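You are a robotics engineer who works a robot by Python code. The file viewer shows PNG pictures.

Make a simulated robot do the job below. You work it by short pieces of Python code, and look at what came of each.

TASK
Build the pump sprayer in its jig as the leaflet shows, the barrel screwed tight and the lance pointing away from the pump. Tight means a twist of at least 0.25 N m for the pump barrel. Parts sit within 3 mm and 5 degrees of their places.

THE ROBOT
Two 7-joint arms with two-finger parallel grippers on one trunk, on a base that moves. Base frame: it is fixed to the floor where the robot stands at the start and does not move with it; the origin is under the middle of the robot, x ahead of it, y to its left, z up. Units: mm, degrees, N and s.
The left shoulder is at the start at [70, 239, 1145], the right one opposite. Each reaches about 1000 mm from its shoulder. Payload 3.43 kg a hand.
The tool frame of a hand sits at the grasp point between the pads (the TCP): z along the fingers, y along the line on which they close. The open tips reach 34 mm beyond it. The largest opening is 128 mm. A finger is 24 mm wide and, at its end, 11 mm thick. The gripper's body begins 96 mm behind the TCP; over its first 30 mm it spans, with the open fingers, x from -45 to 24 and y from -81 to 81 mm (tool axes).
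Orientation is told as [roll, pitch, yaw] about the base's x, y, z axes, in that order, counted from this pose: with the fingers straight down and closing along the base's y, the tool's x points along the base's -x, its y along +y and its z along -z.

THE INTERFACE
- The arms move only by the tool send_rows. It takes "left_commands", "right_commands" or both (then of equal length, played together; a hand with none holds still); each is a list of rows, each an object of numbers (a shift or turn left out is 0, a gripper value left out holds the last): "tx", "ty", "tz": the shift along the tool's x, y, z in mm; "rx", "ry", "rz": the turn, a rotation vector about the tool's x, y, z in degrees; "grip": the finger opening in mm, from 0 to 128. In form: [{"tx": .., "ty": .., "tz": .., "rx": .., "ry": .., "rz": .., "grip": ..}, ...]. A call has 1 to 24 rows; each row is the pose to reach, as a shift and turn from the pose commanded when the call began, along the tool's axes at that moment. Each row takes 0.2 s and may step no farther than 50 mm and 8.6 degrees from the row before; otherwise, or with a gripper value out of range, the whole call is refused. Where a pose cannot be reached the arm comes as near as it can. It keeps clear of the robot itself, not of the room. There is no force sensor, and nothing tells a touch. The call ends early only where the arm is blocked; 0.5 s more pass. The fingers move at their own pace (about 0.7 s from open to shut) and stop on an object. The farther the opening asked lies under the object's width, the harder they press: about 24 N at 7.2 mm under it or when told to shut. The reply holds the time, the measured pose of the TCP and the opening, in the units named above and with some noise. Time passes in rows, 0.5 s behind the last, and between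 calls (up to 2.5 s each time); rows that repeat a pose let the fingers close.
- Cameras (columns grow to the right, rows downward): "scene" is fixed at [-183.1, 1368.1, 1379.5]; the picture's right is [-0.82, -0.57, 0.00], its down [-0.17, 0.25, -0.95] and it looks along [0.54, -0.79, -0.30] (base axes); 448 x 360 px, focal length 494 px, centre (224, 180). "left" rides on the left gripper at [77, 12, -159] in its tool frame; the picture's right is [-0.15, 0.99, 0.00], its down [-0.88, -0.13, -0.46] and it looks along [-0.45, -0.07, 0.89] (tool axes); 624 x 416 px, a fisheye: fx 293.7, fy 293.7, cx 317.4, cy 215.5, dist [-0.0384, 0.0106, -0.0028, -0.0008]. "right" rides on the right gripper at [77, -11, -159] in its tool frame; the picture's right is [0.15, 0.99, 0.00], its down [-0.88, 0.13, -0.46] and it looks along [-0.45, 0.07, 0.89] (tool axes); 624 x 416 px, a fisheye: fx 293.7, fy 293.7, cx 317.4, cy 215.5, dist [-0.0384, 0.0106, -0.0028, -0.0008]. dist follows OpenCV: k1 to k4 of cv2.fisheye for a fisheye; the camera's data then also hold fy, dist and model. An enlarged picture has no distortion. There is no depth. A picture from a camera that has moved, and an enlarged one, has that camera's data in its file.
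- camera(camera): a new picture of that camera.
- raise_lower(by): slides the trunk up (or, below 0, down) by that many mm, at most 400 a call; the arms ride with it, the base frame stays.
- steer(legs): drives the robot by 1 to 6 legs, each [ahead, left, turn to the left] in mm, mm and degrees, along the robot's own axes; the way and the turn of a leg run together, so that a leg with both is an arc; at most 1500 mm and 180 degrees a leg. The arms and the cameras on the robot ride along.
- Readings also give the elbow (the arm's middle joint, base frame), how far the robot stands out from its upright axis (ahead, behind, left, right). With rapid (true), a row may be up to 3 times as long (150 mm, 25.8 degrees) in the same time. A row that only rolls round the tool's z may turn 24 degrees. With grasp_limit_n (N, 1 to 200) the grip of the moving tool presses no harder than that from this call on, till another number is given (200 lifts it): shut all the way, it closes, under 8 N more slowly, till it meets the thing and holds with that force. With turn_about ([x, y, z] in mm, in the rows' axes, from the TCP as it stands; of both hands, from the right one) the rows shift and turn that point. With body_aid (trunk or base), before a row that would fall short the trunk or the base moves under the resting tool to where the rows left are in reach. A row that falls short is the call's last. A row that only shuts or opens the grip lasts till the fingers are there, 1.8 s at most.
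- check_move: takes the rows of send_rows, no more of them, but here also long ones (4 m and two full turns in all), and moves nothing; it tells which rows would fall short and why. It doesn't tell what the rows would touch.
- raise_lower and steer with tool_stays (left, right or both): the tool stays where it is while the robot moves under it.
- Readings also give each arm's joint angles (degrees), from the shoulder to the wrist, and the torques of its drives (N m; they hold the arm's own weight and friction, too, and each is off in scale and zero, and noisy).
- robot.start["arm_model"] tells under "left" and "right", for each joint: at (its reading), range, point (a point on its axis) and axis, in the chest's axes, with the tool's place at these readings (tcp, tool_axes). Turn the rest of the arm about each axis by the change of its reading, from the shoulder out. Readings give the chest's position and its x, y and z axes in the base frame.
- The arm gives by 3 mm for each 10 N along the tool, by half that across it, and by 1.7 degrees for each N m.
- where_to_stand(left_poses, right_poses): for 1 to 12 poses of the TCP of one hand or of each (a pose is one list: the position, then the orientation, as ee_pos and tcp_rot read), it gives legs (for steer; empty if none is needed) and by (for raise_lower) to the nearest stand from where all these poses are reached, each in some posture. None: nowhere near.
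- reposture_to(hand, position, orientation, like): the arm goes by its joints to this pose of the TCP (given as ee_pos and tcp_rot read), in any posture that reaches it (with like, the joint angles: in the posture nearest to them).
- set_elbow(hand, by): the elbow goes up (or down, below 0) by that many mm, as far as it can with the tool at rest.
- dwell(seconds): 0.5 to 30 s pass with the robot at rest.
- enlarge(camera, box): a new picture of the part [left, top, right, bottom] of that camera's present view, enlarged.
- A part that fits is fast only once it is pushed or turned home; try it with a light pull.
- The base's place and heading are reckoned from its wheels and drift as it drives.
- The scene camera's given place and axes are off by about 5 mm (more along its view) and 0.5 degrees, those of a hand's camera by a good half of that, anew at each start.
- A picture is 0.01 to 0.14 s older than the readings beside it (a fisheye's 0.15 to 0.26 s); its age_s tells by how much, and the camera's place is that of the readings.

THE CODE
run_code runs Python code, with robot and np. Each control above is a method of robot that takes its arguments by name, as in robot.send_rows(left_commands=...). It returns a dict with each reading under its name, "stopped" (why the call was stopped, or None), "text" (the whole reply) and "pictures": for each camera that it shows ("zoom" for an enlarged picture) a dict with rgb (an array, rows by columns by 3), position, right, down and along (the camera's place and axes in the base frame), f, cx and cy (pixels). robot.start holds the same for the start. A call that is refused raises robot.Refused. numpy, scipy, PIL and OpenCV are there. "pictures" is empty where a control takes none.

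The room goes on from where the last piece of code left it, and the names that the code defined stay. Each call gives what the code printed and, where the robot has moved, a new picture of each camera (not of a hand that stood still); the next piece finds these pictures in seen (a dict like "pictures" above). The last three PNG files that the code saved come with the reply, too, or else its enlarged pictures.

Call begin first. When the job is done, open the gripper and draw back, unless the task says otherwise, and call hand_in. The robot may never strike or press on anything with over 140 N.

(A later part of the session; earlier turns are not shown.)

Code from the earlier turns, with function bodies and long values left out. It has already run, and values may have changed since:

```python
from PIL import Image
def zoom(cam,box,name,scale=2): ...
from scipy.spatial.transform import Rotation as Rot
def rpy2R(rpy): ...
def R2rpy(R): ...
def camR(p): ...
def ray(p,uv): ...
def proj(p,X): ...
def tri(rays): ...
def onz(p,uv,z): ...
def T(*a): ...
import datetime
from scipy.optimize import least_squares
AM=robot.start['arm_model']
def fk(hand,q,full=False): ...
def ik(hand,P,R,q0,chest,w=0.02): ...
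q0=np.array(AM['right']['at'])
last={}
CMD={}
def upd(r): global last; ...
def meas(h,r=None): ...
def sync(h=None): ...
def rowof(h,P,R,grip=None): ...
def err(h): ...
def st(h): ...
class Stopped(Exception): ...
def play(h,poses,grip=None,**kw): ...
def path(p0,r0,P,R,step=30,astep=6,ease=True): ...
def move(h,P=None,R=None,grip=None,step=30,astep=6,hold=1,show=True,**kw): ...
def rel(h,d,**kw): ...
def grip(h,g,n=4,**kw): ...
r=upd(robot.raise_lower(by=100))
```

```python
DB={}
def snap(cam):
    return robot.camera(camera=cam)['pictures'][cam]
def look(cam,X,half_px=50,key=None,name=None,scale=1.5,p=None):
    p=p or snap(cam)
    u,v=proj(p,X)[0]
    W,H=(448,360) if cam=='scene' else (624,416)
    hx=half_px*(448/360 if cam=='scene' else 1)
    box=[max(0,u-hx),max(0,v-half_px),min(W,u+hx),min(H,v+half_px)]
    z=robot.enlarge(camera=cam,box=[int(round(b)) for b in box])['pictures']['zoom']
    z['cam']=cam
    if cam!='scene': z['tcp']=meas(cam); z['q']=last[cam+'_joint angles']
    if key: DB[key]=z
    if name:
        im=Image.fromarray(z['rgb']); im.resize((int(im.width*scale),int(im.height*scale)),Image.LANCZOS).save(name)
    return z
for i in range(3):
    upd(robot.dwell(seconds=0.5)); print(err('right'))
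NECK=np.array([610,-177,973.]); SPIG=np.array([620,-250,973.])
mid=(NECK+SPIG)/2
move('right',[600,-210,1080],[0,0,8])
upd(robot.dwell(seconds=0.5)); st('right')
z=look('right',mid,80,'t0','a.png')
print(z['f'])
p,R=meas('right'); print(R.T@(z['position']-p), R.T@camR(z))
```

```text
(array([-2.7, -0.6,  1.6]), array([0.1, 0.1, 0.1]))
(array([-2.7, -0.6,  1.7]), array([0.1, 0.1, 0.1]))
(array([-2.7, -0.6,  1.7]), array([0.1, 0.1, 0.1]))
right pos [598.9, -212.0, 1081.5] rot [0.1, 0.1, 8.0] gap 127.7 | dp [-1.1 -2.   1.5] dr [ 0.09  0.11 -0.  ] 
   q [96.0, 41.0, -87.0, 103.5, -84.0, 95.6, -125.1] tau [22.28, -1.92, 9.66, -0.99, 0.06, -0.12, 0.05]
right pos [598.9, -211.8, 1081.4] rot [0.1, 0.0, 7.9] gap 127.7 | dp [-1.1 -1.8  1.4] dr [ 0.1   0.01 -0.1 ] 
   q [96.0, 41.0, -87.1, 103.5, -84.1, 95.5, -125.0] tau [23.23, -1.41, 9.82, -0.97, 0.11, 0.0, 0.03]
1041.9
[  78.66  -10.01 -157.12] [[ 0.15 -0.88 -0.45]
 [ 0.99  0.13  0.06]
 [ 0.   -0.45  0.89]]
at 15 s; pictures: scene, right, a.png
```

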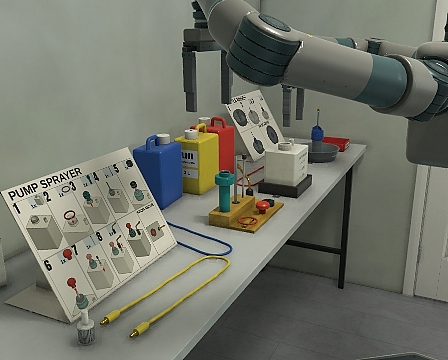

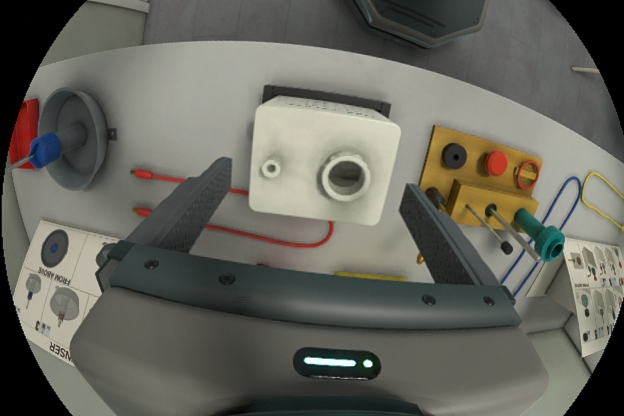

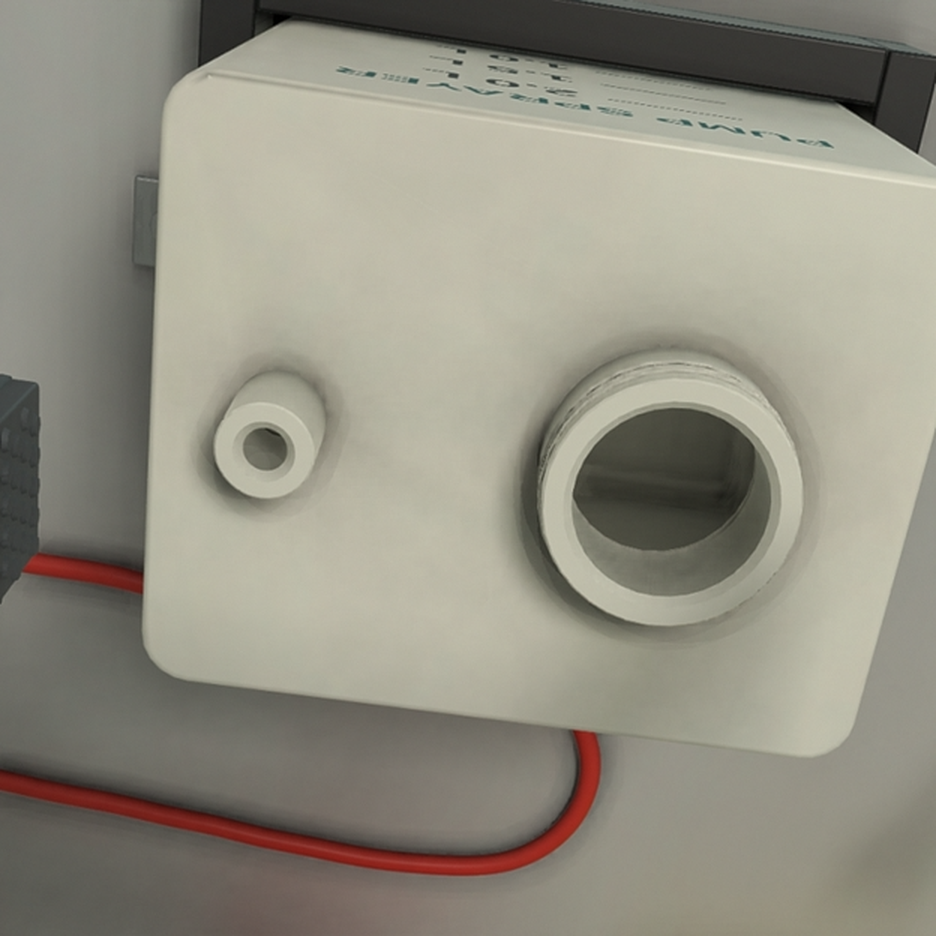

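```python
def aim_pose(X,rpy,dist):
    R=rpy2R(rpy); return np.array(X)-R[:,2]*dist,R
views=[([0,0,8],110),([0,0,45],120),([0,-25,8],130),([0,20,8],130),([0,0,-40],120),([0,0,-90],120),([-20,0,-90],130),([0,-22,-90],130),([0,0,-135],120),([0,0,-180],120),([20,0,0],130),([-20,0,0],130)]
plan=[]
qq=np.array(last['right_joint angles'])
for rpy,d in views:
    P,R=aim_pose(mid,rpy,d)
    qq,e,el=ik('right',P,R,qq,np.array(last['chest position']))
    print(rpy,P.round(0),qq.round(0),round(e,1),el.round(0))
```

```text
[0, 0, 8] [ 615. -214. 1083.] [ 102.   39.  -97.   99.  -80.   89. -129.] 0.0 [ 415. -486. 1317.]
[0, 0, 45] [ 615. -214. 1093.] [ 103.   39.  -97.   99.  -80.   90. -166.] 0.0 [ 414. -485. 1323.]
[0, -25, 8] [ 561. -221. 1091.] [ 102.   52.  -94.  129. -105.   81. -109.] 0.0 [ 355. -556. 1303.]
[0, 20, 8] [ 659. -207. 1095.] [ 103.   25. -105.   68.  -65.  103. -146.] 0.0 [ 463. -391. 1330.]
[0, 0, -40] [ 615. -214. 1093.] [ 109.   38. -105.   99.  -76.   85.  -82.] 0.0 [ 409. -481. 1353.]
[0, 0, -90] [ 615. -214. 1093.] [ 110.   38. -107.   99.  -75.   84.  -32.] 0.0 [ 408. -480. 1358.]
[-20, 0, -90] [ 659. -214. 1095.] [ 106.   25. -112.   67.  -58.   99.  -52.] 0.0 [ 457. -396. 1348.]
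[0, -22, -90] [ 615. -165. 1094.] [ 115.   20. -117.   94.  -76.   92.  -24.] 0.0 [ 451. -357. 1405.]
[0, 0, -135] [ 615. -214. 1093.] [ 111.   38. -109.   99.  -74.   82.   12.] 0.0 [ 407. -478. 1365.]
[0, 0, -180] [ 615. -214. 1093.] [ 110.   38. -108.   99.  -75.   83.   57.] 0.0 [ 408. -479. 1362.]
[20, 0, 0] [ 615. -258. 1095.] [  95.   52.  -87.   97.  -72.   82. -134.] 0.0 [ 359. -556. 1276.]
[-20, 0, 0] [ 615. -169. 1095.] [ 112.   23. -112.   95.  -78.   94. -113.] 0.0 [ 452. -376. 1387.]
at 15 s; pictures: none, as the robot has not moved
```

```python
sc=snap('scene')
for n,uv in dict(blue=(165,207),blue2=(183,199),yellow=(199,194),yel2=(218,187),red=(235,175),edge1=(180,350),edge2=(357,155)).items():
    print(n,onz(sc,uv,797))
def do_view(i,rpy,d,X,half=66):
    P,R=aim_pose(X,rpy,d)
    move('right',P,R,show=False,hold=2,astep=7)
    upd(robot.dwell(seconds=0.5))
    z=look('right',X,half,i)
    p,R=z['tcp']
    print(i,rpy,'dp',err('right')[0],'cam in tool',R.T@(z['position']-p),'world diff',z['position']-(p+R@np.array([77,-11,-159])),'q',z['q'])
for i,(rpy,d) in enumerate([([0,0,8],110),([0,0,40],120),([0,-25,8],130),([0,10,8],130),([20,0,0],130),([-20,0,0],130),([0,0,-40],120),([0,0,-90],120),([0,-22,-90],130),([0,0,-135],130)]):
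    do_view('t%d'%i,rpy,d,mid,half=78)
def sheet(keys,name,cols=3,size=420):
    rows=(len(keys)+cols-1)//cols
    im=Image.new('RGB',(cols*size,rows*size))
    for i,k in enumerate(keys):
        a=Image.fromarray(DB[k]['rgb']); a.thumbnail((size,size)); im.paste(a,((i%cols)*size,(i//cols)*size))
    im.save(name)
sheet(['t%d'%i for i in range(10)],'a.png',4,360)
```

```text
blue [860.06 198.66 797.  ]
blue2 [860.72 102.28 797.  ]
yellow [847.03  27.7  797.  ]
yel2 [837.  -77.2 797. ]
red [ 869.83 -243.92  797.  ]
edge1 [332.52 763.34 797.  ]
edge2 [ 575.74 -838.98  797.  ]
t0 [0, 0, 8] dp [-1.7 -1.   1.2] cam in tool [  76.28  -11.05 -158.72] world diff [ 0.72  0.05 -0.28] q [96.0, 40.2, -86.9, 100.3, -84.3, 96.0, -127.4]
t1 [0, 0, 40] dp [-1.  -0.4 -0.2] cam in tool [  78.07  -10.91 -159.98] world diff [-0.87 -0.62  0.99] q [96.4, 40.0, -86.0, 99.9, -83.7, 97.1, -159.2]
t2 [0, -25, 8] dp [-1.39 -2.05  1.98] cam in tool [  78.43  -10.61 -157.8 ] world diff [-0.84  0.28 -1.7 ] q [93.9, 52.1, -83.5, 130.2, -105.7, 87.3, -109.9]
t3 [0, 10, 8] dp [-2.65 -1.44  1.57] cam in tool [  77.61  -11.68 -158.28] world diff [-0.63 -0.77 -0.6 ] q [97.4, 34.0, -87.9, 86.0, -77.4, 103.4, -134.3]
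t4 [20, 0, 0] dp [-3.1  -1.54 -0.06] cam in tool [  77.24  -11.05 -158.75] world diff [-0.24  0.04 -0.25] q [92.9, 52.4, -81.7, 98.5, -73.2, 85.3, -132.5]
t5 [-20, 0, 0] dp [-2.2  -1.16  1.84] cam in tool [  77.13  -10.42 -158.83] world diff [-0.13  0.49 -0.36] q [107.9, 24.8, -103.5, 96.0, -82.1, 101.3, -112.0]
t6 [0, 0, -40] dp [-1.6 -1.6  1.5] cam in tool [  79.85  -11.93 -158.44] world diff [-2.78  1.12 -0.57] q [106.1, 39.7, -99.4, 100.0, -77.8, 88.9, -80.6]
t7 [0, 0, -90] dp [-2.5 -0.6  1.8] cam in tool [  76.22  -10.   -157.83] world diff [ 1.   -0.78 -1.17] q [108.6, 39.3, -102.6, 99.8, -76.3, 86.9, -31.4]
t8 [0, -22, -90] dp [-1.5  -0.7   0.87] cam in tool [  77.91  -12.43 -158.67] world diff [-1.43  0.72 -0.65] q [111.4, 22.3, -109.5, 95.4, -79.4, 98.2, -21.8]
t9 [0, 0, -135] dp [-1.2 -0.9  1.1] cam in tool [  77.54  -11.8  -159.19] world diff [-0.18  0.95  0.19] q [111.7, 38.6, -106.0, 99.5, -74.0, 85.4, 12.9]
at 40 s; pictures: scene, right, a.png
```

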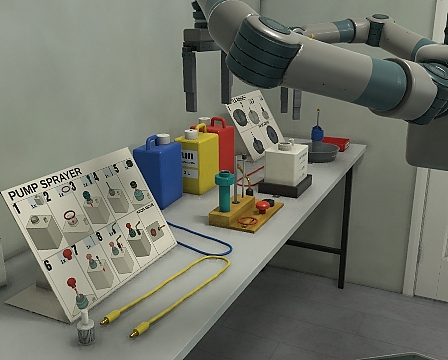

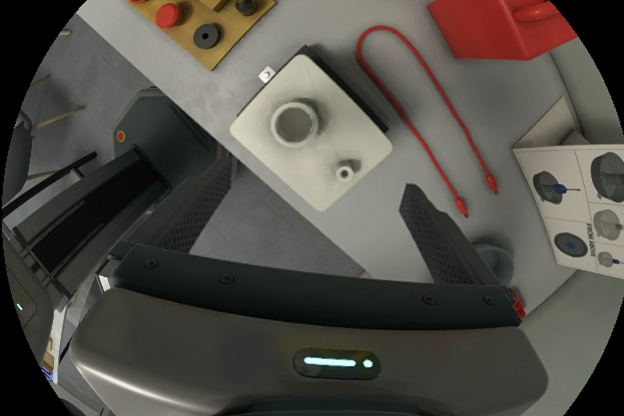

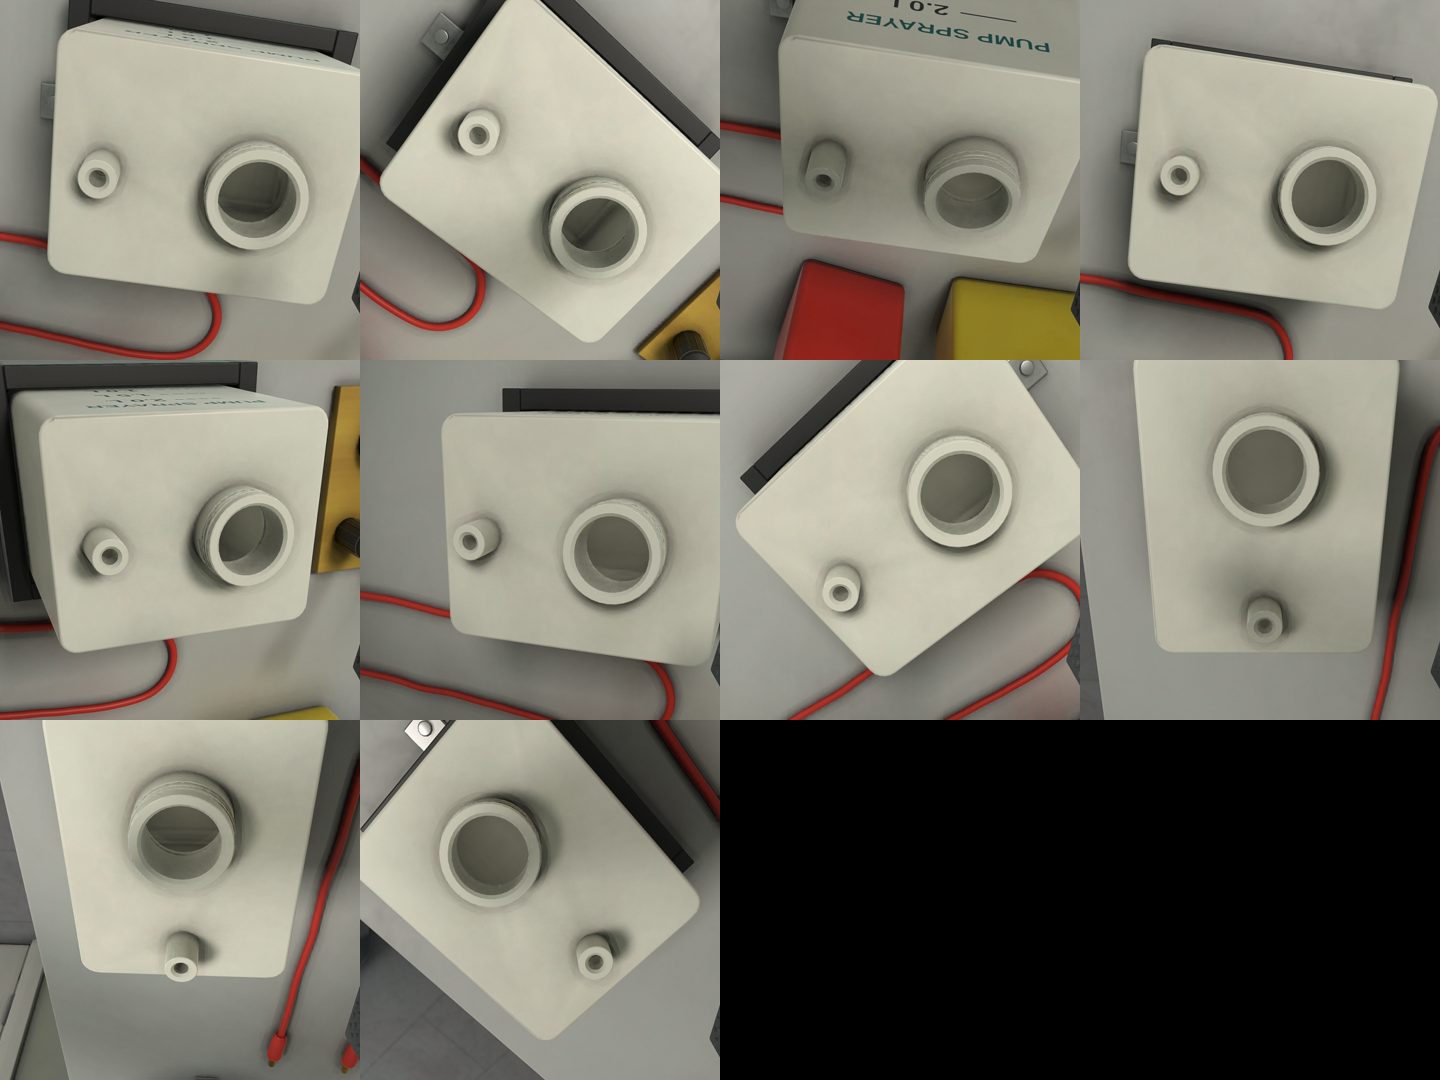

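```python
from scipy import ndimage as ndi
from scipy.optimize import minimize
def sample(p,X,img=None):
    uv=proj(p,X.reshape(-1,3))-0.5
    img=p['rgb'] if img is None else img
    if img.ndim==2:
        return ndi.map_coordinates(img.astype(float),[uv[:,1],uv[:,0]],order=1,mode='nearest').reshape(X.shape[:-1])
    return np.stack([ndi.map_coordinates(img[...,c].astype(float),[uv[:,1],uv[:,0]],order=1,mode='nearest') for c in range(3)],-1).reshape(X.shape[:-1]+(3,))
def rect(p,C,half,res=0.2):
    g=np.arange(-half,half+1e-6,res)
    A,B=np.meshgrid(-g,-g,indexing='ij')   # up = +x, left = +y
    X=np.stack([C[0]+A,C[1]+B,np.full_like(A,C[2])],-1)
    return sample(p,X).clip(0,255).astype(np.uint8)
def tile(ims,name,cols):
    h,w=ims[0].shape[:2]; rows=(len(ims)+cols-1)//cols
    o=np.zeros((rows*h,cols*w,3),np.uint8)
    for i,a in enumerate(ims): o[(i//cols)*h:(i//cols+1)*h,(i%cols)*w:(i%cols+1)*w]=a
    Image.fromarray(o).save(name)
TK=['t%d'%i for i in range(10)]
tile([rect(DB[k],NECK,35,0.25) for k in TK],'a.png',5)
tile([rect(DB[k],SPIG,17.5,0.125) for k in TK],'b.png',5)
```

```text
at 40 s; pictures: a.png, b.png
```

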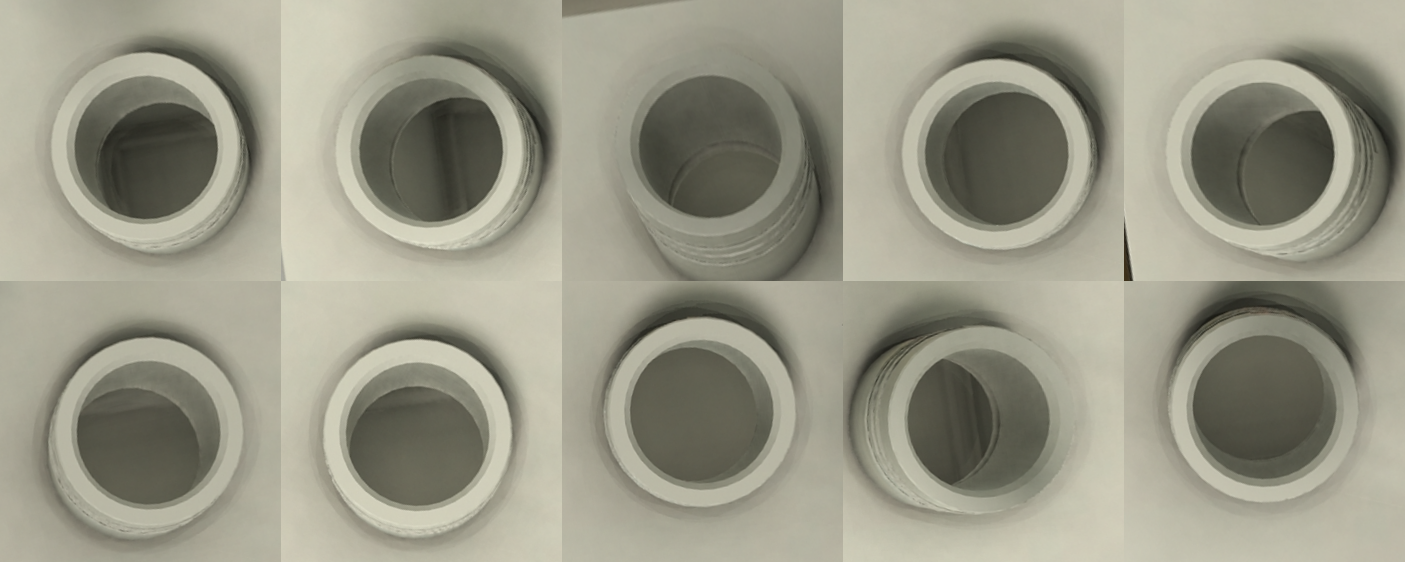

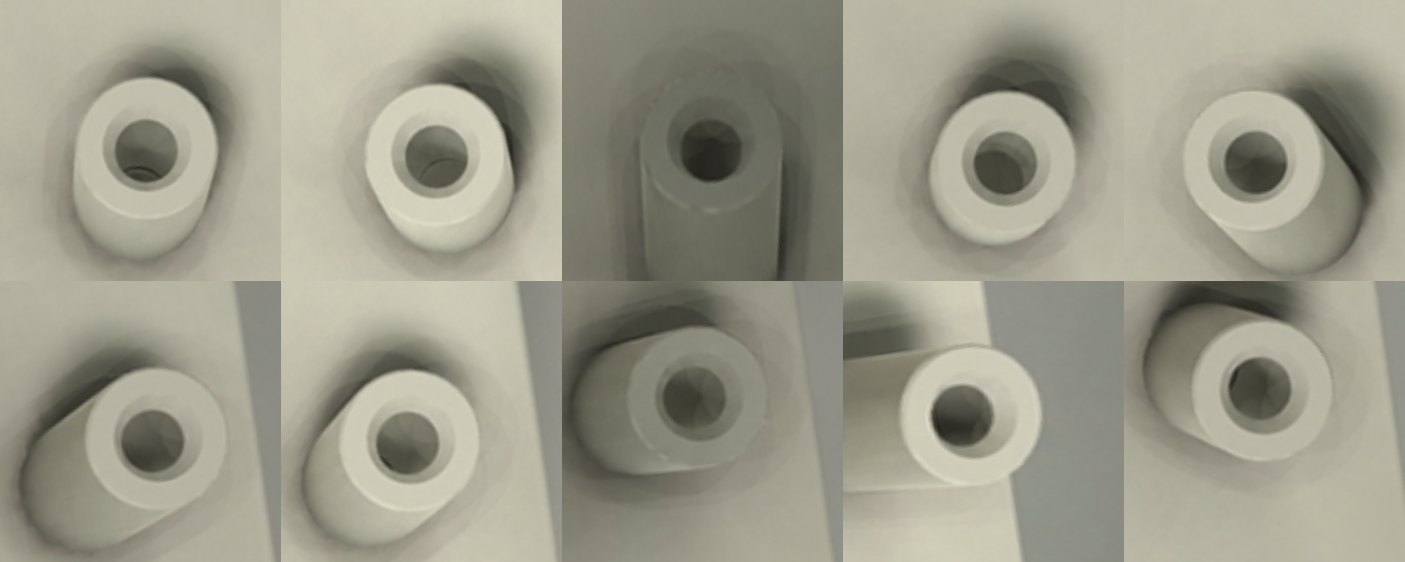

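```python
def gray(p): return p['rgb'].astype(float).mean(2)
def fitcirc(p,C,r0,sign=1,search=4,dr=1.0,img=None,ang=None,d=None,log=True):
    img=ndi.gaussian_filter(gray(p) if img is None else img,0.8)
    if log: img=np.log(img+10)
    th=np.radians(np.arange(0,360,4.) if ang is None else ang); cs=np.stack([np.cos(th),np.sin(th),0*th],1)
    d=d or 1.2*np.linalg.norm(np.array(C)-p['position'])/p['f']
    def sc(v):
        c=np.array([v[0],v[1],C[2]])
        g=sign*(sample(p,c+cs*(v[2]+d),img)-sample(p,c+cs*(v[2]-d),img))
        return -np.mean(np.sign(g)*np.abs(g)**0.7)
    best=None
    stp=max(0.4,search/8)
    for x in np.arange(-search,search+.01,stp):
        for y in np.arange(-search,search+.01,stp):
            for r in np.unique(np.linspace(r0-dr,r0+dr,3)):
                v=[C[0]+x,C[1]+y,r]; s=sc(v)
                if best is None or s<best[0]: best=(s,v)
    v0=np.array(best[1])
    res=minimize(sc,v0,method='Nelder-Mead',options=dict(initial_simplex=np.vstack([v0,v0+0.3*np.eye(3)]),xatol=0.005,fatol=1e-6))
    return np.array([res.x[0],res.x[1],C[2]]),res.x[2]
OBS=[]
for k in TK:
    p=DB[k]
    c,r=fitcirc(p,NECK,17.7,dr=0.3); c2,r2=fitcirc(p,SPIG,3.9,dr=0.15,search=3.5)
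    print(k,c,round(r,2),c2,round(r2,2))
    OBS+= [(k,'neck',proj(p,c)[0]),(k,'spig',proj(p,c2)[0])]
CAMT={'right':np.array([77,-11,-159.]),'left':np.array([77,12,-159.])}
def fixcam(p,x,mode='cam'):
    # x: 3 shifts (camera axes), 3 turns (deg, camera axes)
    Rc=camR(p); pos=np.array(p['position'],float)
    if mode=='tcp':
        P,R=p['tcp']; pos=P+R@CAMT[p['cam']]
    U,_,Vt=np.linalg.svd(Rc); Rc=U@Vt
    Rn=Rc@Rot.from_rotvec(np.radians(x[3:6])).as_matrix()
    q=dict(p); q['position']=pos+Rc@x[:3]; q['right'],q['down'],q['along']=Rn.T
    return q
def ba(OBS,init,mode='cam',verbose=True):
    names=list(init)
    def f(v):
        out=[]
        for k,n,uv in OBS:
            q=fixcam(DB[k],v[:6],mode); X=v[6+3*names.index(n):][:3]
            out+=list((proj(q,X)[0]-uv)*np.linalg.norm(X-q['position'])/q['f'])
        return np.r_[out,v[:3]/3*0.3,v[3:6]/0.3*0.3]
    s=least_squares(f,np.r_[np.zeros(6),np.concatenate([init[n] for n in names])])
    res=s.fun[:-6].reshape(-1,2)
    print(mode,'cal',s.x[:6],'rms',res.std())
    pts={n:s.x[6+3*i:9+3*i] for i,n in enumerate(names)}
    print(pts)
    if verbose: print(np.c_[res[0::2],res[1::2]] if len(res)%2==0 else res)
    return s.x[:6],pts
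for m in ('cam','tcp'): ba(OBS,dict(neck=NECK,spig=SPIG),m)
```

```text
t0 [ 608.27 -178.42  973.  ] 17.84 [ 618.7  -250.72  973.  ] 3.88
t1 [ 607.58 -179.4   973.  ] 17.87 [ 617.96 -251.9   973.  ] 3.89
t2 [ 608.45 -178.99  973.  ] 17.76 [ 618.7  -251.07  973.  ] 3.81
t3 [ 606.73 -180.3   973.  ] 17.87 [ 617.16 -252.75  973.  ] 3.89
t4 [ 606.66 -176.57  973.  ] 17.83 [ 617.23 -248.92  973.  ] 3.85
t5 [ 607.22 -179.02  973.  ] 17.89 [ 617.53 -251.51  973.  ] 3.86
t6 [ 606.83 -176.04  973.  ] 17.86 [ 617.29 -248.26  973.  ] 3.87
t7 [ 612.43 -176.82  973.  ] 17.87 [ 622.96 -249.    973.  ] 3.84
t8 [ 610.45 -175.79  973.  ] 17.74 [ 620.73 -247.34  973.  ] 3.77
t9 [ 613.59 -177.02  973.  ] 17.92 [ 624.1 -249.4  973. ] 3.86
cam cal [-2.11 -0.11  4.62 -0.59  0.18  0.09] rms 0.7790164202987031
{'neck': array([ 610.58, -179.73,  976.19]), 'spig': array([ 620.74, -250.43,  976.23])}
[[ 0.16 -0.93 -0.11 -0.9 ]
 [-0.67 -0.8  -0.73 -0.61]
 [ 0.28 -0.47  0.25 -0.28]
 [ 1.51  0.32  1.52  0.4 ]
 [-0.53  0.47 -0.48  0.64]
 [-0.37 -0.09 -0.33 -0.16]
 [ 0.62  1.69  0.57  1.49]
 [-1.08 -1.38 -1.2  -1.15]
 [ 0.66  0.88  0.52  0.67]
 [-0.25  0.19 -0.38  0.04]]
tcp cal [-2.2   1.64  2.69 -0.32  0.16  0.11] rms 0.5752267578379777
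{'neck': array([ 610.94, -179.79,  977.6 ]), 'spig': array([ 621.1 , -250.76,  977.62])}
[[-0.19  0.33 -0.29  0.36]
 [-0.51 -0.92 -0.84 -1.05]
 [ 0.57 -0.94  0.79 -0.75]
 [ 0.82 -0.07  0.88 -0.01]
 [-0.14  1.08 -0.05  1.11]
 [-0.34  0.46 -0.22  0.49]
 [ 0.37 -0.75  0.16 -0.7 ]
 [ 0.33  0.1   0.15 -0.05]
 [-0.26  0.78 -0.36  0.73]
 [-0.43 -0.08 -0.46 -0.06]]
at 40 s; pictures: none, as the robot has not moved
```

```python
VW=[([0,0,8],110),([0,0,40],120),([0,-25,8],130),([0,10,8],130),([20,0,0],130),([-20,0,0],130),([0,0,-40],120),([0,0,-90],120),([0,-22,-90],130),([0,0,-135],130)]
for k,(rpy,d) in zip(TK,VW): DB[k]['cmd']=aim_pose(mid,rpy,d)
print(np.array([DB[k]['tcp'][1].T@camR(DB[k]) for k in TK]).mean(0).round(4).tolist())
RC={'right':np.array([DB[k]['tcp'][1].T@camR(DB[k]) for k in TK]).mean(0)}
U,_,Vt=np.linalg.svd(RC['right']); RC['right']=U@Vt
for k in TK:
    p=DB[k]; U,_,Vt=np.linalg.svd(camR(p))
    print(k,np.degrees(Rot.from_matrix(U@Vt@(p['tcp'][1]@RC['right']).T).as_rotvec()),np.degrees(Rot.from_matrix(U@Vt@(p['cmd'][1]@RC['right']).T).as_rotvec()), p['position']-(p['cmd'][0]+p['cmd'][1]@CAMT['right']),p['tcp'][0]-p['cmd'][0])
def fixcam(p,x,mode='cam'):
    Rc=camR(p); pos=np.array(p['position'],float)
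    U,_,Vt=np.linalg.svd(Rc); Rc=U@Vt
    h=p['cam']
    if mode=='tcp':
        P,R=p['tcp']; pos=P+R@CAMT[h]
    if mode=='tcpR':
        P,R=p['tcp']; pos=P+R@CAMT[h]; Rc=R@RC[h]
    if mode=='avg':
        P,R=p['tcp']; pos=(pos+P+R@CAMT[h])/2
    if mode=='cmd':
        P,R=p['cmd']; pos=P+R@CAMT[h]; Rc=R@RC[h]
    if mode=='cmdp':
        P,R=p['cmd']; pos=P+Rc@RC[h].T@CAMT[h]
    Rn=Rc@Rot.from_rotvec(np.radians(x[3:6])).as_matrix()
    q=dict(p); q['position']=pos+Rc@x[:3]; q['right'],q['down'],q['along']=Rn.T
    return q
for m in ('tcpR','avg','cmd','cmdp'): ba(OBS,dict(neck=NECK,spig=SPIG),m)
```

```text
[[0.1468, -0.8808, -0.4502], [0.9892, 0.1305, 0.0671], [-0.0003, -0.4552, 0.8904]]
t0 [-0.15  0.11  0.01] [-0.05  0.12 -0.09] [-0.98 -1.09  0.9 ] [-1.7 -1.   1.2]
t1 [ 0.06  0.07 -0.2 ] [ 0.07  0.21 -0.5 ] [-1.79 -0.78  0.9 ] [-1.  -0.4 -0.2]
t2 [ 0.09 -0.02 -0.05] [-0.09 -0.04 -0.23] [-2.38 -1.    0.32] [-1.39 -2.05  1.98]
t3 [-0.04 -0.02  0.01] [-0.11 -0.23 -0.07] [-3.93 -1.94  0.82] [-2.65 -1.44  1.57]
t4 [0.05 0.   0.16] [ 0.05  0.   -0.34] [-3.9  -0.82 -0.31] [-3.1  -1.54 -0.06]
t5 [-0.05 -0.    0.  ] [-0.15 -0.1   0.  ] [-2.6  -0.41  1.27] [-2.2  -1.16  1.84]
t6 [-0.06  0.04  0.  ] [-0.12 -0.04 -0.2 ] [-4.44 -0.07  0.8 ] [-1.6 -1.6  1.5]
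t7 [-0.05 -0.13  0.04] [-0.15 -0.13  0.04] [-1.5 -1.1  0.5] [-2.5 -0.6  1.8]
t8 [-0.06  0.01 -0.08] [-0.16  0.01 -0.18] [-2.7   0.25 -0.01] [-1.5  -0.7   0.87]
t9 [-0.03  0.02  0.14] [-0.24  0.09 -0.06] [-0.97  0.47  1.  ] [-1.2 -0.9  1.1]
tcpR cal [-2.35  0.4   3.98 -0.47  0.22  0.14] rms 0.605201037553901
{'neck': array([ 611.03, -179.65,  976.89]), 'spig': array([ 621.13, -250.44,  976.9 ])}
[[-0.63 -0.24 -0.77 -0.15]
 [-0.49 -0.61 -0.63 -0.9 ]
 [ 0.82 -0.86  1.03 -0.77]
 [ 0.59  0.22  0.67  0.31]
 [ 0.21  0.75  0.29  1.02]
 [-0.28  0.65 -0.22  0.63]
 [ 0.14 -0.78 -0.08 -0.73]
 [ 0.95  0.3   0.76  0.13]
 [-0.56  0.66 -0.8   0.61]
 [-0.57 -0.06 -0.46 -0.17]]
avg cal [-2.11  0.83  3.68 -0.45  0.16  0.1 ] rms 0.5466543119505601
{'neck': array([ 610.76, -179.76,  976.9 ]), 'spig': array([ 620.92, -250.6 ,  976.92])}
[[-0.02 -0.3  -0.2  -0.28]
 [-0.59 -0.86 -0.78 -0.83]
 [ 0.43 -0.71  0.52 -0.52]
 [ 1.16  0.12  1.2   0.19]
 [-0.33  0.78 -0.27  0.87]
 [-0.36  0.18 -0.27  0.16]
 [ 0.49  0.47  0.37  0.4 ]
 [-0.38 -0.65 -0.52 -0.6 ]
 [ 0.2   0.82  0.08  0.7 ]
 [-0.34  0.05 -0.42 -0.01]]
cmd cal [-0.99  1.33  1.79 -0.33 -0.06 -0.03] rms 0.29425504784818207
{'neck': array([ 612.53, -178.07,  975.48]), 'spig': array([ 623.05, -249.41,  975.38])}
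[[-0.04 -0.03 -0.11  0.03]
 [-0.21  0.06  0.12 -0.13]
 [-0.3  -0.29 -0.2  -0.22]
 [ 0.77 -0.12  0.74  0.03]
 [-0.19 -0.23 -0.15 -0.51]
 [-0.2   0.57 -0.17  0.8 ]
 [ 0.03 -0.07 -0.15 -0.1 ]
 [ 0.2  -0.12  0.34 -0.05]
 [-0.32  0.22 -0.25  0.32]
 [-0.   -0.06  0.09 -0.08]]
cmdp cal [-2.14  2.69  0.73 -0.08  0.12  0.1 ] rms 0.34589304660504017
{'neck': array([ 612.55, -178.18,  975.64]), 'spig': array([ 622.87, -249.88,  975.35])}
[[-0.11  0.21 -0.15  0.2 ]
 [-0.46  0.02 -0.43  0.16]
 [-0.02 -0.13  0.06 -0.13]
 [ 1.01 -0.46  0.93 -0.41]
 [-0.4  -0.45 -0.37 -0.57]
 [-0.02  0.53  0.04  0.65]
 [ 0.02 -0.07 -0.13 -0.03]
 [ 0.09 -0.02 -0.02  0.02]
 [-0.09  0.37 -0.1   0.41]
 [ 0.05 -0.12  0.06 -0.14]]
at 40 s; pictures: none, as the robot has not moved
```

```python
CAL={'right':np.array([-0.99,1.33,1.79,-0.33,-0.06,-0.03])}
NECK=np.array([612.53,-178.07,975.48]); SPIG=np.array([623.05,-249.41,975.38])
def cal(p):
    h=p.get('cam')
    if h in CAL and h!='scene': return fixcam(p,CAL[h],'cmd')
    return p
def look(cam,X,half_px=52,key=None,name=None,scale=1.5):
    p=snap(cam); p['cam']=cam
    if cam!='scene': p['cmd']=(CMD[cam][0].copy(),CMD[cam][1].copy()); p['tcp']=meas(cam)
    u,v=proj(cal(p),X)[0]
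    W,H=(448,360) if cam=='scene' else (624,416)
    hx=half_px*(448/360 if cam=='scene' else 1)
    box=[max(0,u-hx),max(0,v-half_px),min(W,u+hx),min(H,v+half_px)]
    z=robot.enlarge(camera=cam,box=[int(round(b)) for b in box])['pictures']['zoom']
    z['cam']=cam
    if cam!='scene': z['tcp']=p['tcp']; z['cmd']=p['cmd']; z['q']=last[cam+'_joint angles']
    if key: DB[key]=z
    if name: save(z['rgb'],name,scale)
    return cal(z)
def save(a,name,scale=1.5):
    im=Image.fromarray(a); im.resize((int(im.width*scale),int(im.height*scale)),Image.LANCZOS).save(name)
PTS=dict(ring=[539,187,816],knob=[547,88,843],cap=[568,11,823],barrel=[618,197,960],rod=[625,128,990],tube=[632,60,980],lance=[645,0,850])
PTS={k:np.array(v,float) for k,v in PTS.items()}
def inview(h,X):
    P,R=CMD[h]; c=R.T@(X-P)-CAMT[h]; c=RC[h].T@c
    return np.degrees(np.arctan2(c[0],c[2])),np.degrees(np.arctan2(c[1],c[2]))
def survey(tag,P,rpy,names):
    move('right',P,rpy,show=False,hold=3,astep=7)
    for n in names:
        a,b=inview('right',PTS[n])
        if abs(a)<42 and -38<b<14: look('right',PTS[n],50,f'{n}_{tag}')
    print(tag,[k for k in DB if k.endswith('_'+tag)],last['right_joint angles'])
move('right',[600,-150,1120],[0,0,-45],show=False,astep=7)
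survey('a',[600,20,1080],[0,0,0],PTS)
survey('b',[610,140,1080],[0,0,0],PTS)
sheet([k for k in DB if k[-2:] in('_a','_b')],'a.png',4,360)
```

```text
a ['ring_a', 'knob_a', 'cap_a', 'barrel_a', 'rod_a', 'tube_a', 'lance_a'] [101.6, 12.7, -94.1, 90.2, -78.9, 88.7, -103.1]
b ['ring_b', 'knob_b', 'cap_b', 'barrel_b', 'rod_b', 'tube_b', 'lance_b'] [100.5, -3.3, -93.0, 72.7, -79.0, 89.5, -104.4]
at 48 s; pictures: scene, right, a.png
```

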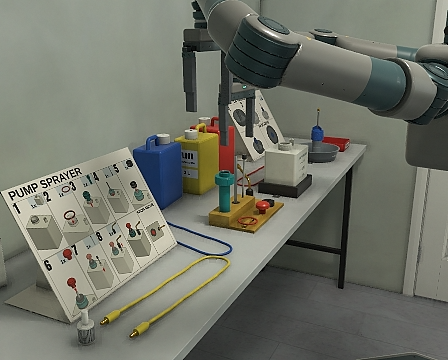

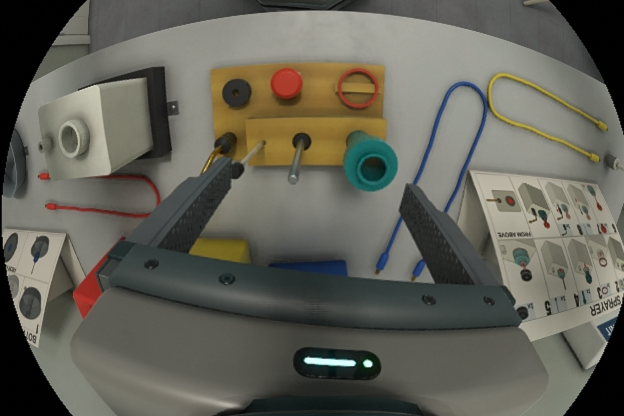

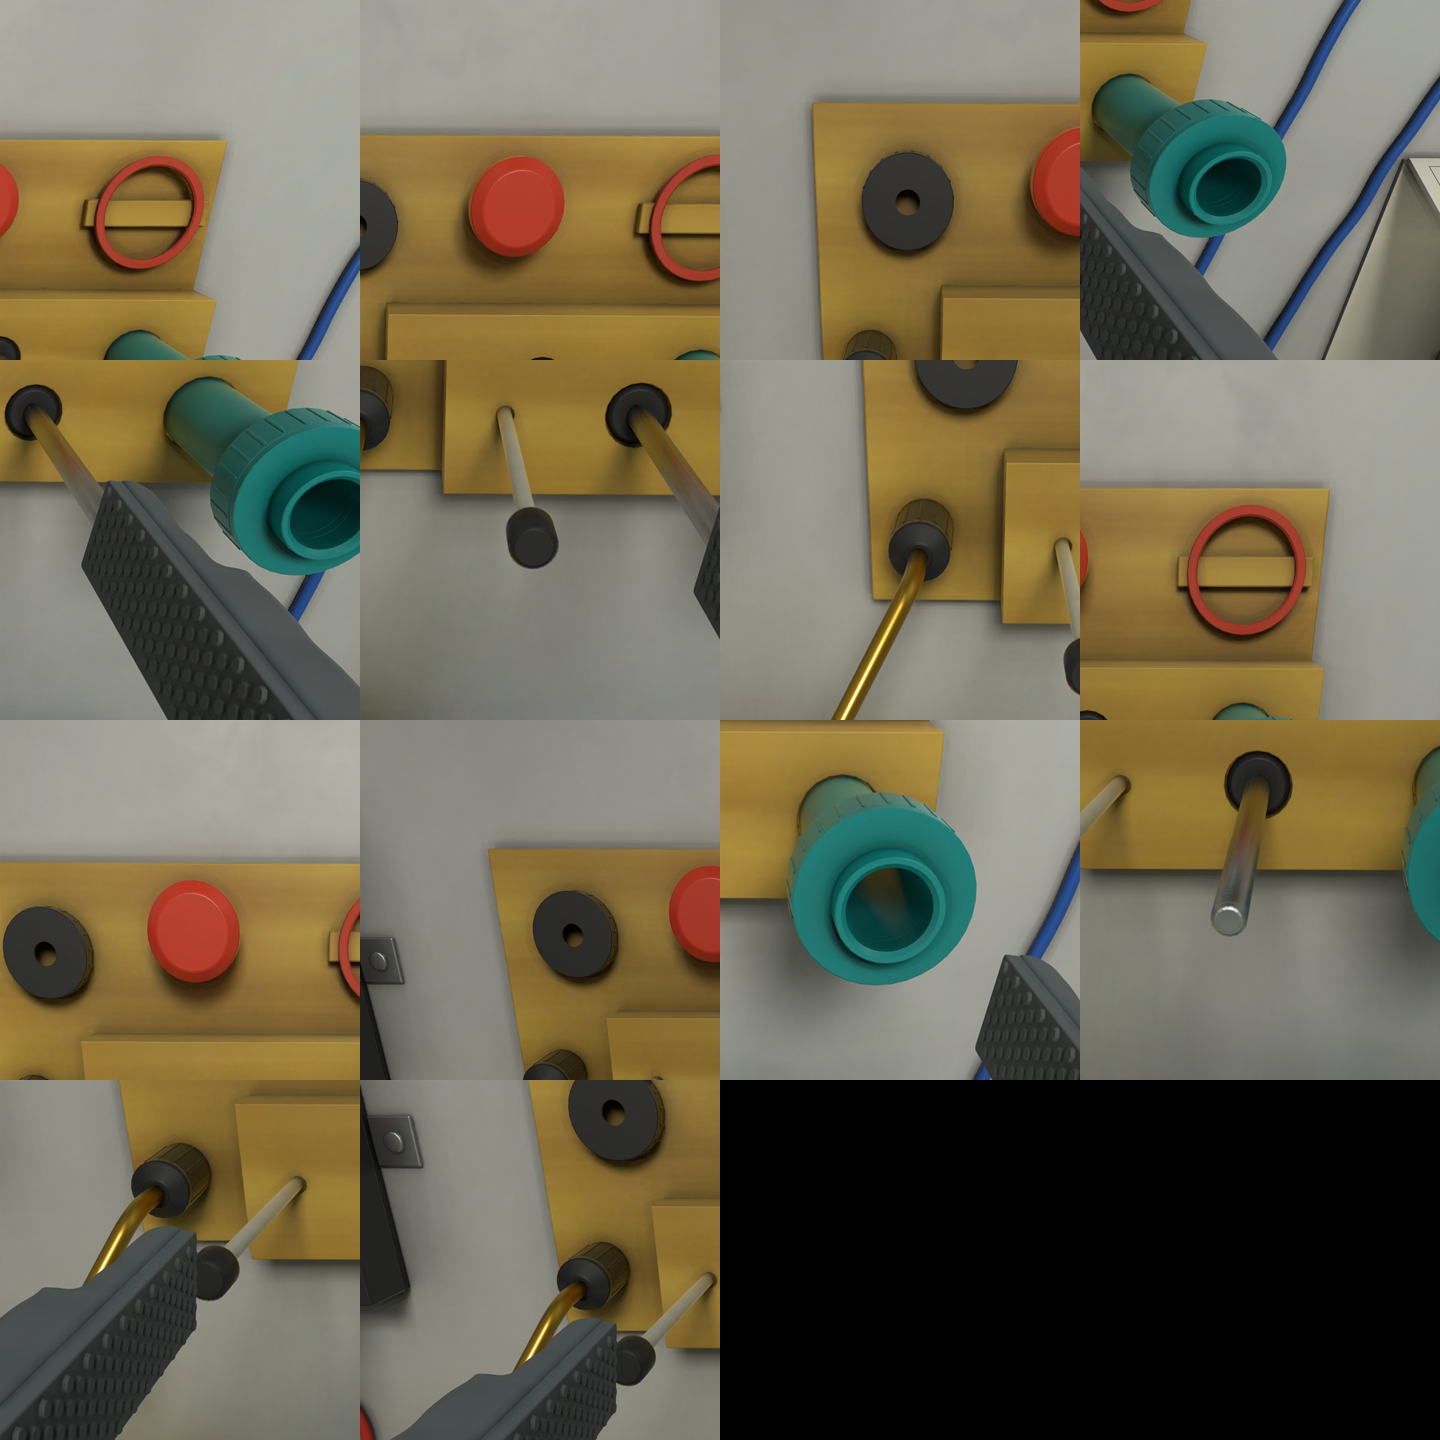

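```python
def chk(h,P,rpy):
    R=rpy2R(rpy) if np.shape(rpy)==(3,) else rpy
    q,e,el=ik(h,np.array(P,float),R,np.array(last[h+'_joint angles']),np.array(last['chest position']))
    r=robot.check_move(**{h+'_commands':[rowof(h,P,R)]})
    print(P,q.round(0),round(e,1),el.round(0),r['text'])
survey('c',[600,130,1080],[0,0,-90],PTS)
survey('d',[600,-10,1080],[0,0,-90],PTS)
move('right',[560,60,1080],[0,0,0],astep=7)
chk('right',[510,110,1000],[0,-40,8])
chk('right',[520,30,990],[0,-40,8])
sheet([k for k in DB if k[-2:] in('_c','_d')],'a.png',4,360)
```

```text
c ['ring_c', 'knob_c', 'cap_c', 'barrel_c', 'rod_c', 'tube_c', 'lance_c'] [105.4, -1.9, -99.6, 76.7, -73.1, 83.9, -13.5]
d ['knob_d', 'cap_d', 'tube_d', 'lance_d'] [106.5, 16.3, -101.0, 93.8, -75.0, 82.8, -14.9]
right pos [558.3, 59.0, 1080.6] rot [-0.1, -0.2, -0.2] gap 127.7 | dp [-1.7 -1.   0.6] dr [-0.1 -0.2 -0.2] 
   q [101.9, 9.1, -93.4, 94.3, -78.6, 87.6, -95.1] tau [25.03, 0.71, 9.82, -1.76, 0.09, -0.1, 0.08]
[510, 110, 1000] [ 100.   -1. -109.  121. -127.   88.  -59.] 0.0 [ 494. -197. 1302.] every row is in reach
[520, 30, 990] [  97.   10. -110.  130. -133.   88.  -62.] 0.0 [ 496. -284. 1284.] every row is in reach
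at 58 s; pictures: scene, right, a.png
```

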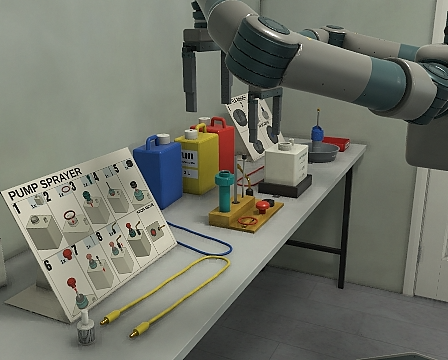

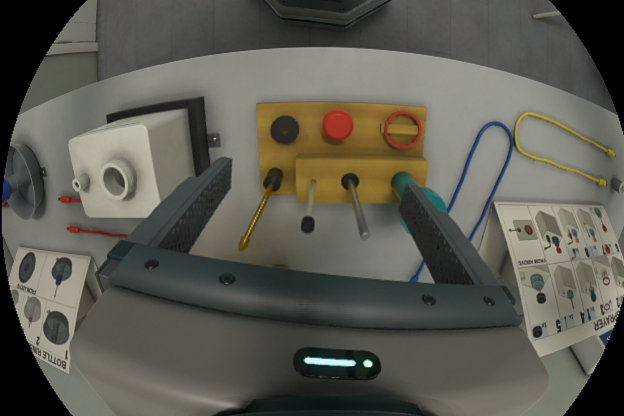

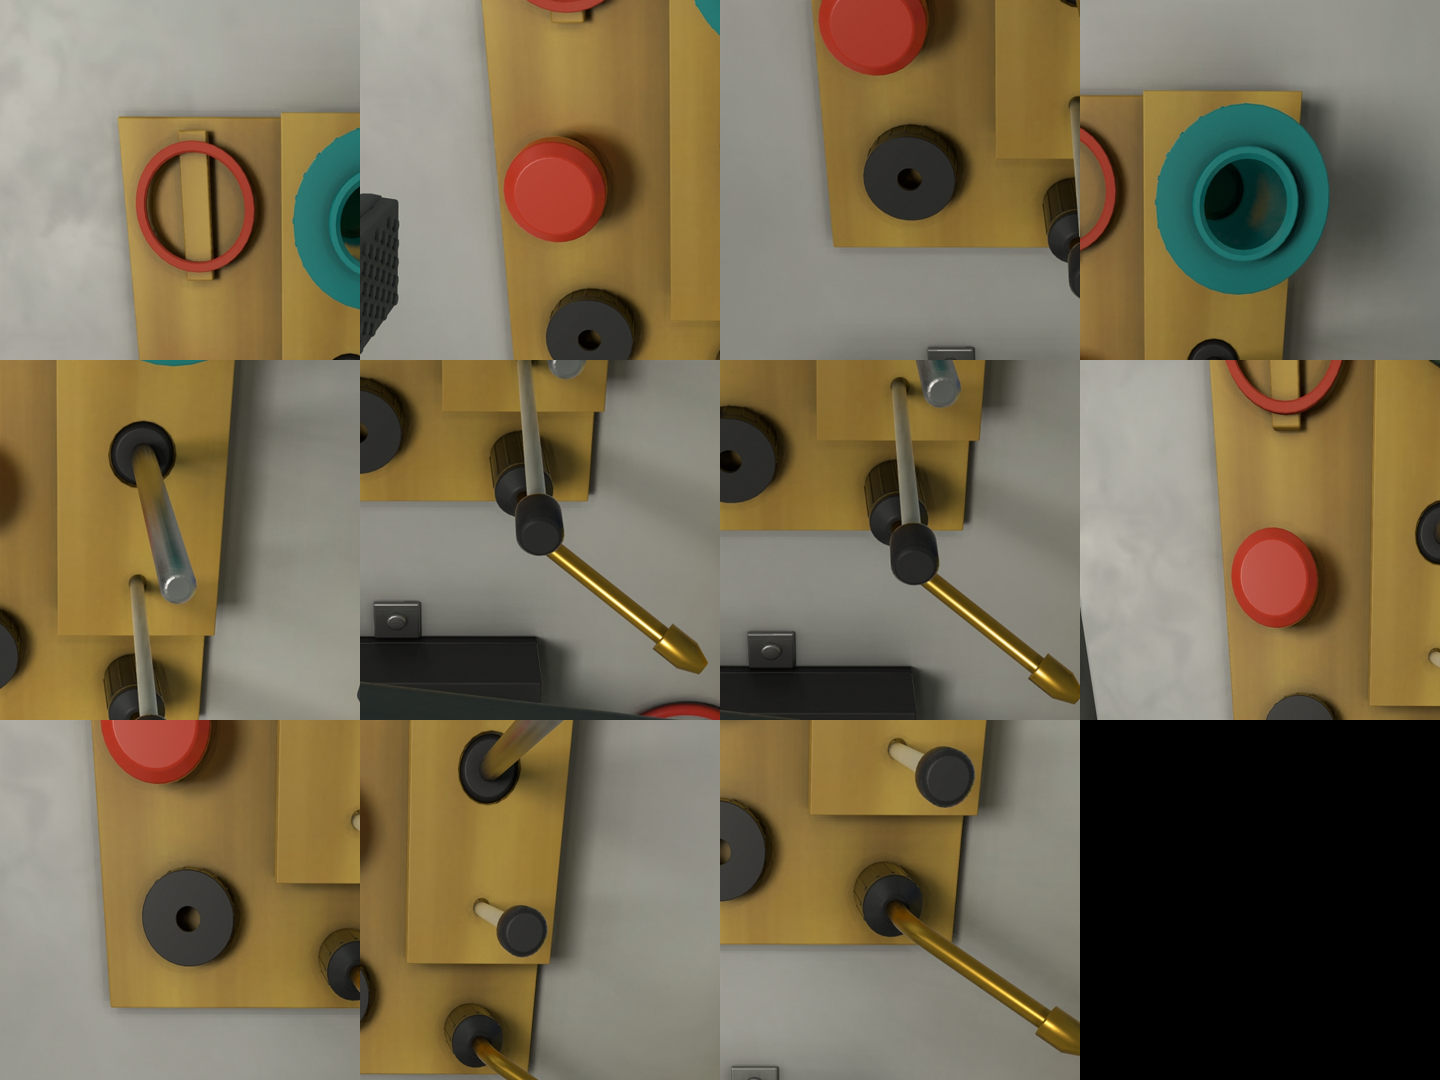

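```python
move('right',[500,130,1060],[0,-40,8],show=False,astep=6)
survey('e',[500,140,960],[0,-40,8],PTS)
survey('f',[510,30,960],[0,-40,8],PTS)
sheet([k for k in DB if k[-2:] in('_e','_f')],'a.png',4,360)
```

```text
e ['ring_e', 'knob_e', 'cap_e', 'barrel_e', 'rod_e', 'tube_e', 'lance_e'] [98.6, -7.6, -113.3, 117.6, -129.3, 85.8, -53.9]
f ['ring_f', 'knob_f', 'cap_f', 'barrel_f', 'tube_f', 'lance_f'] [100.3, 6.4, -118.2, 130.8, -135.9, 84.6, -52.9]
at 64 s; pictures: scene, right, a.png
```

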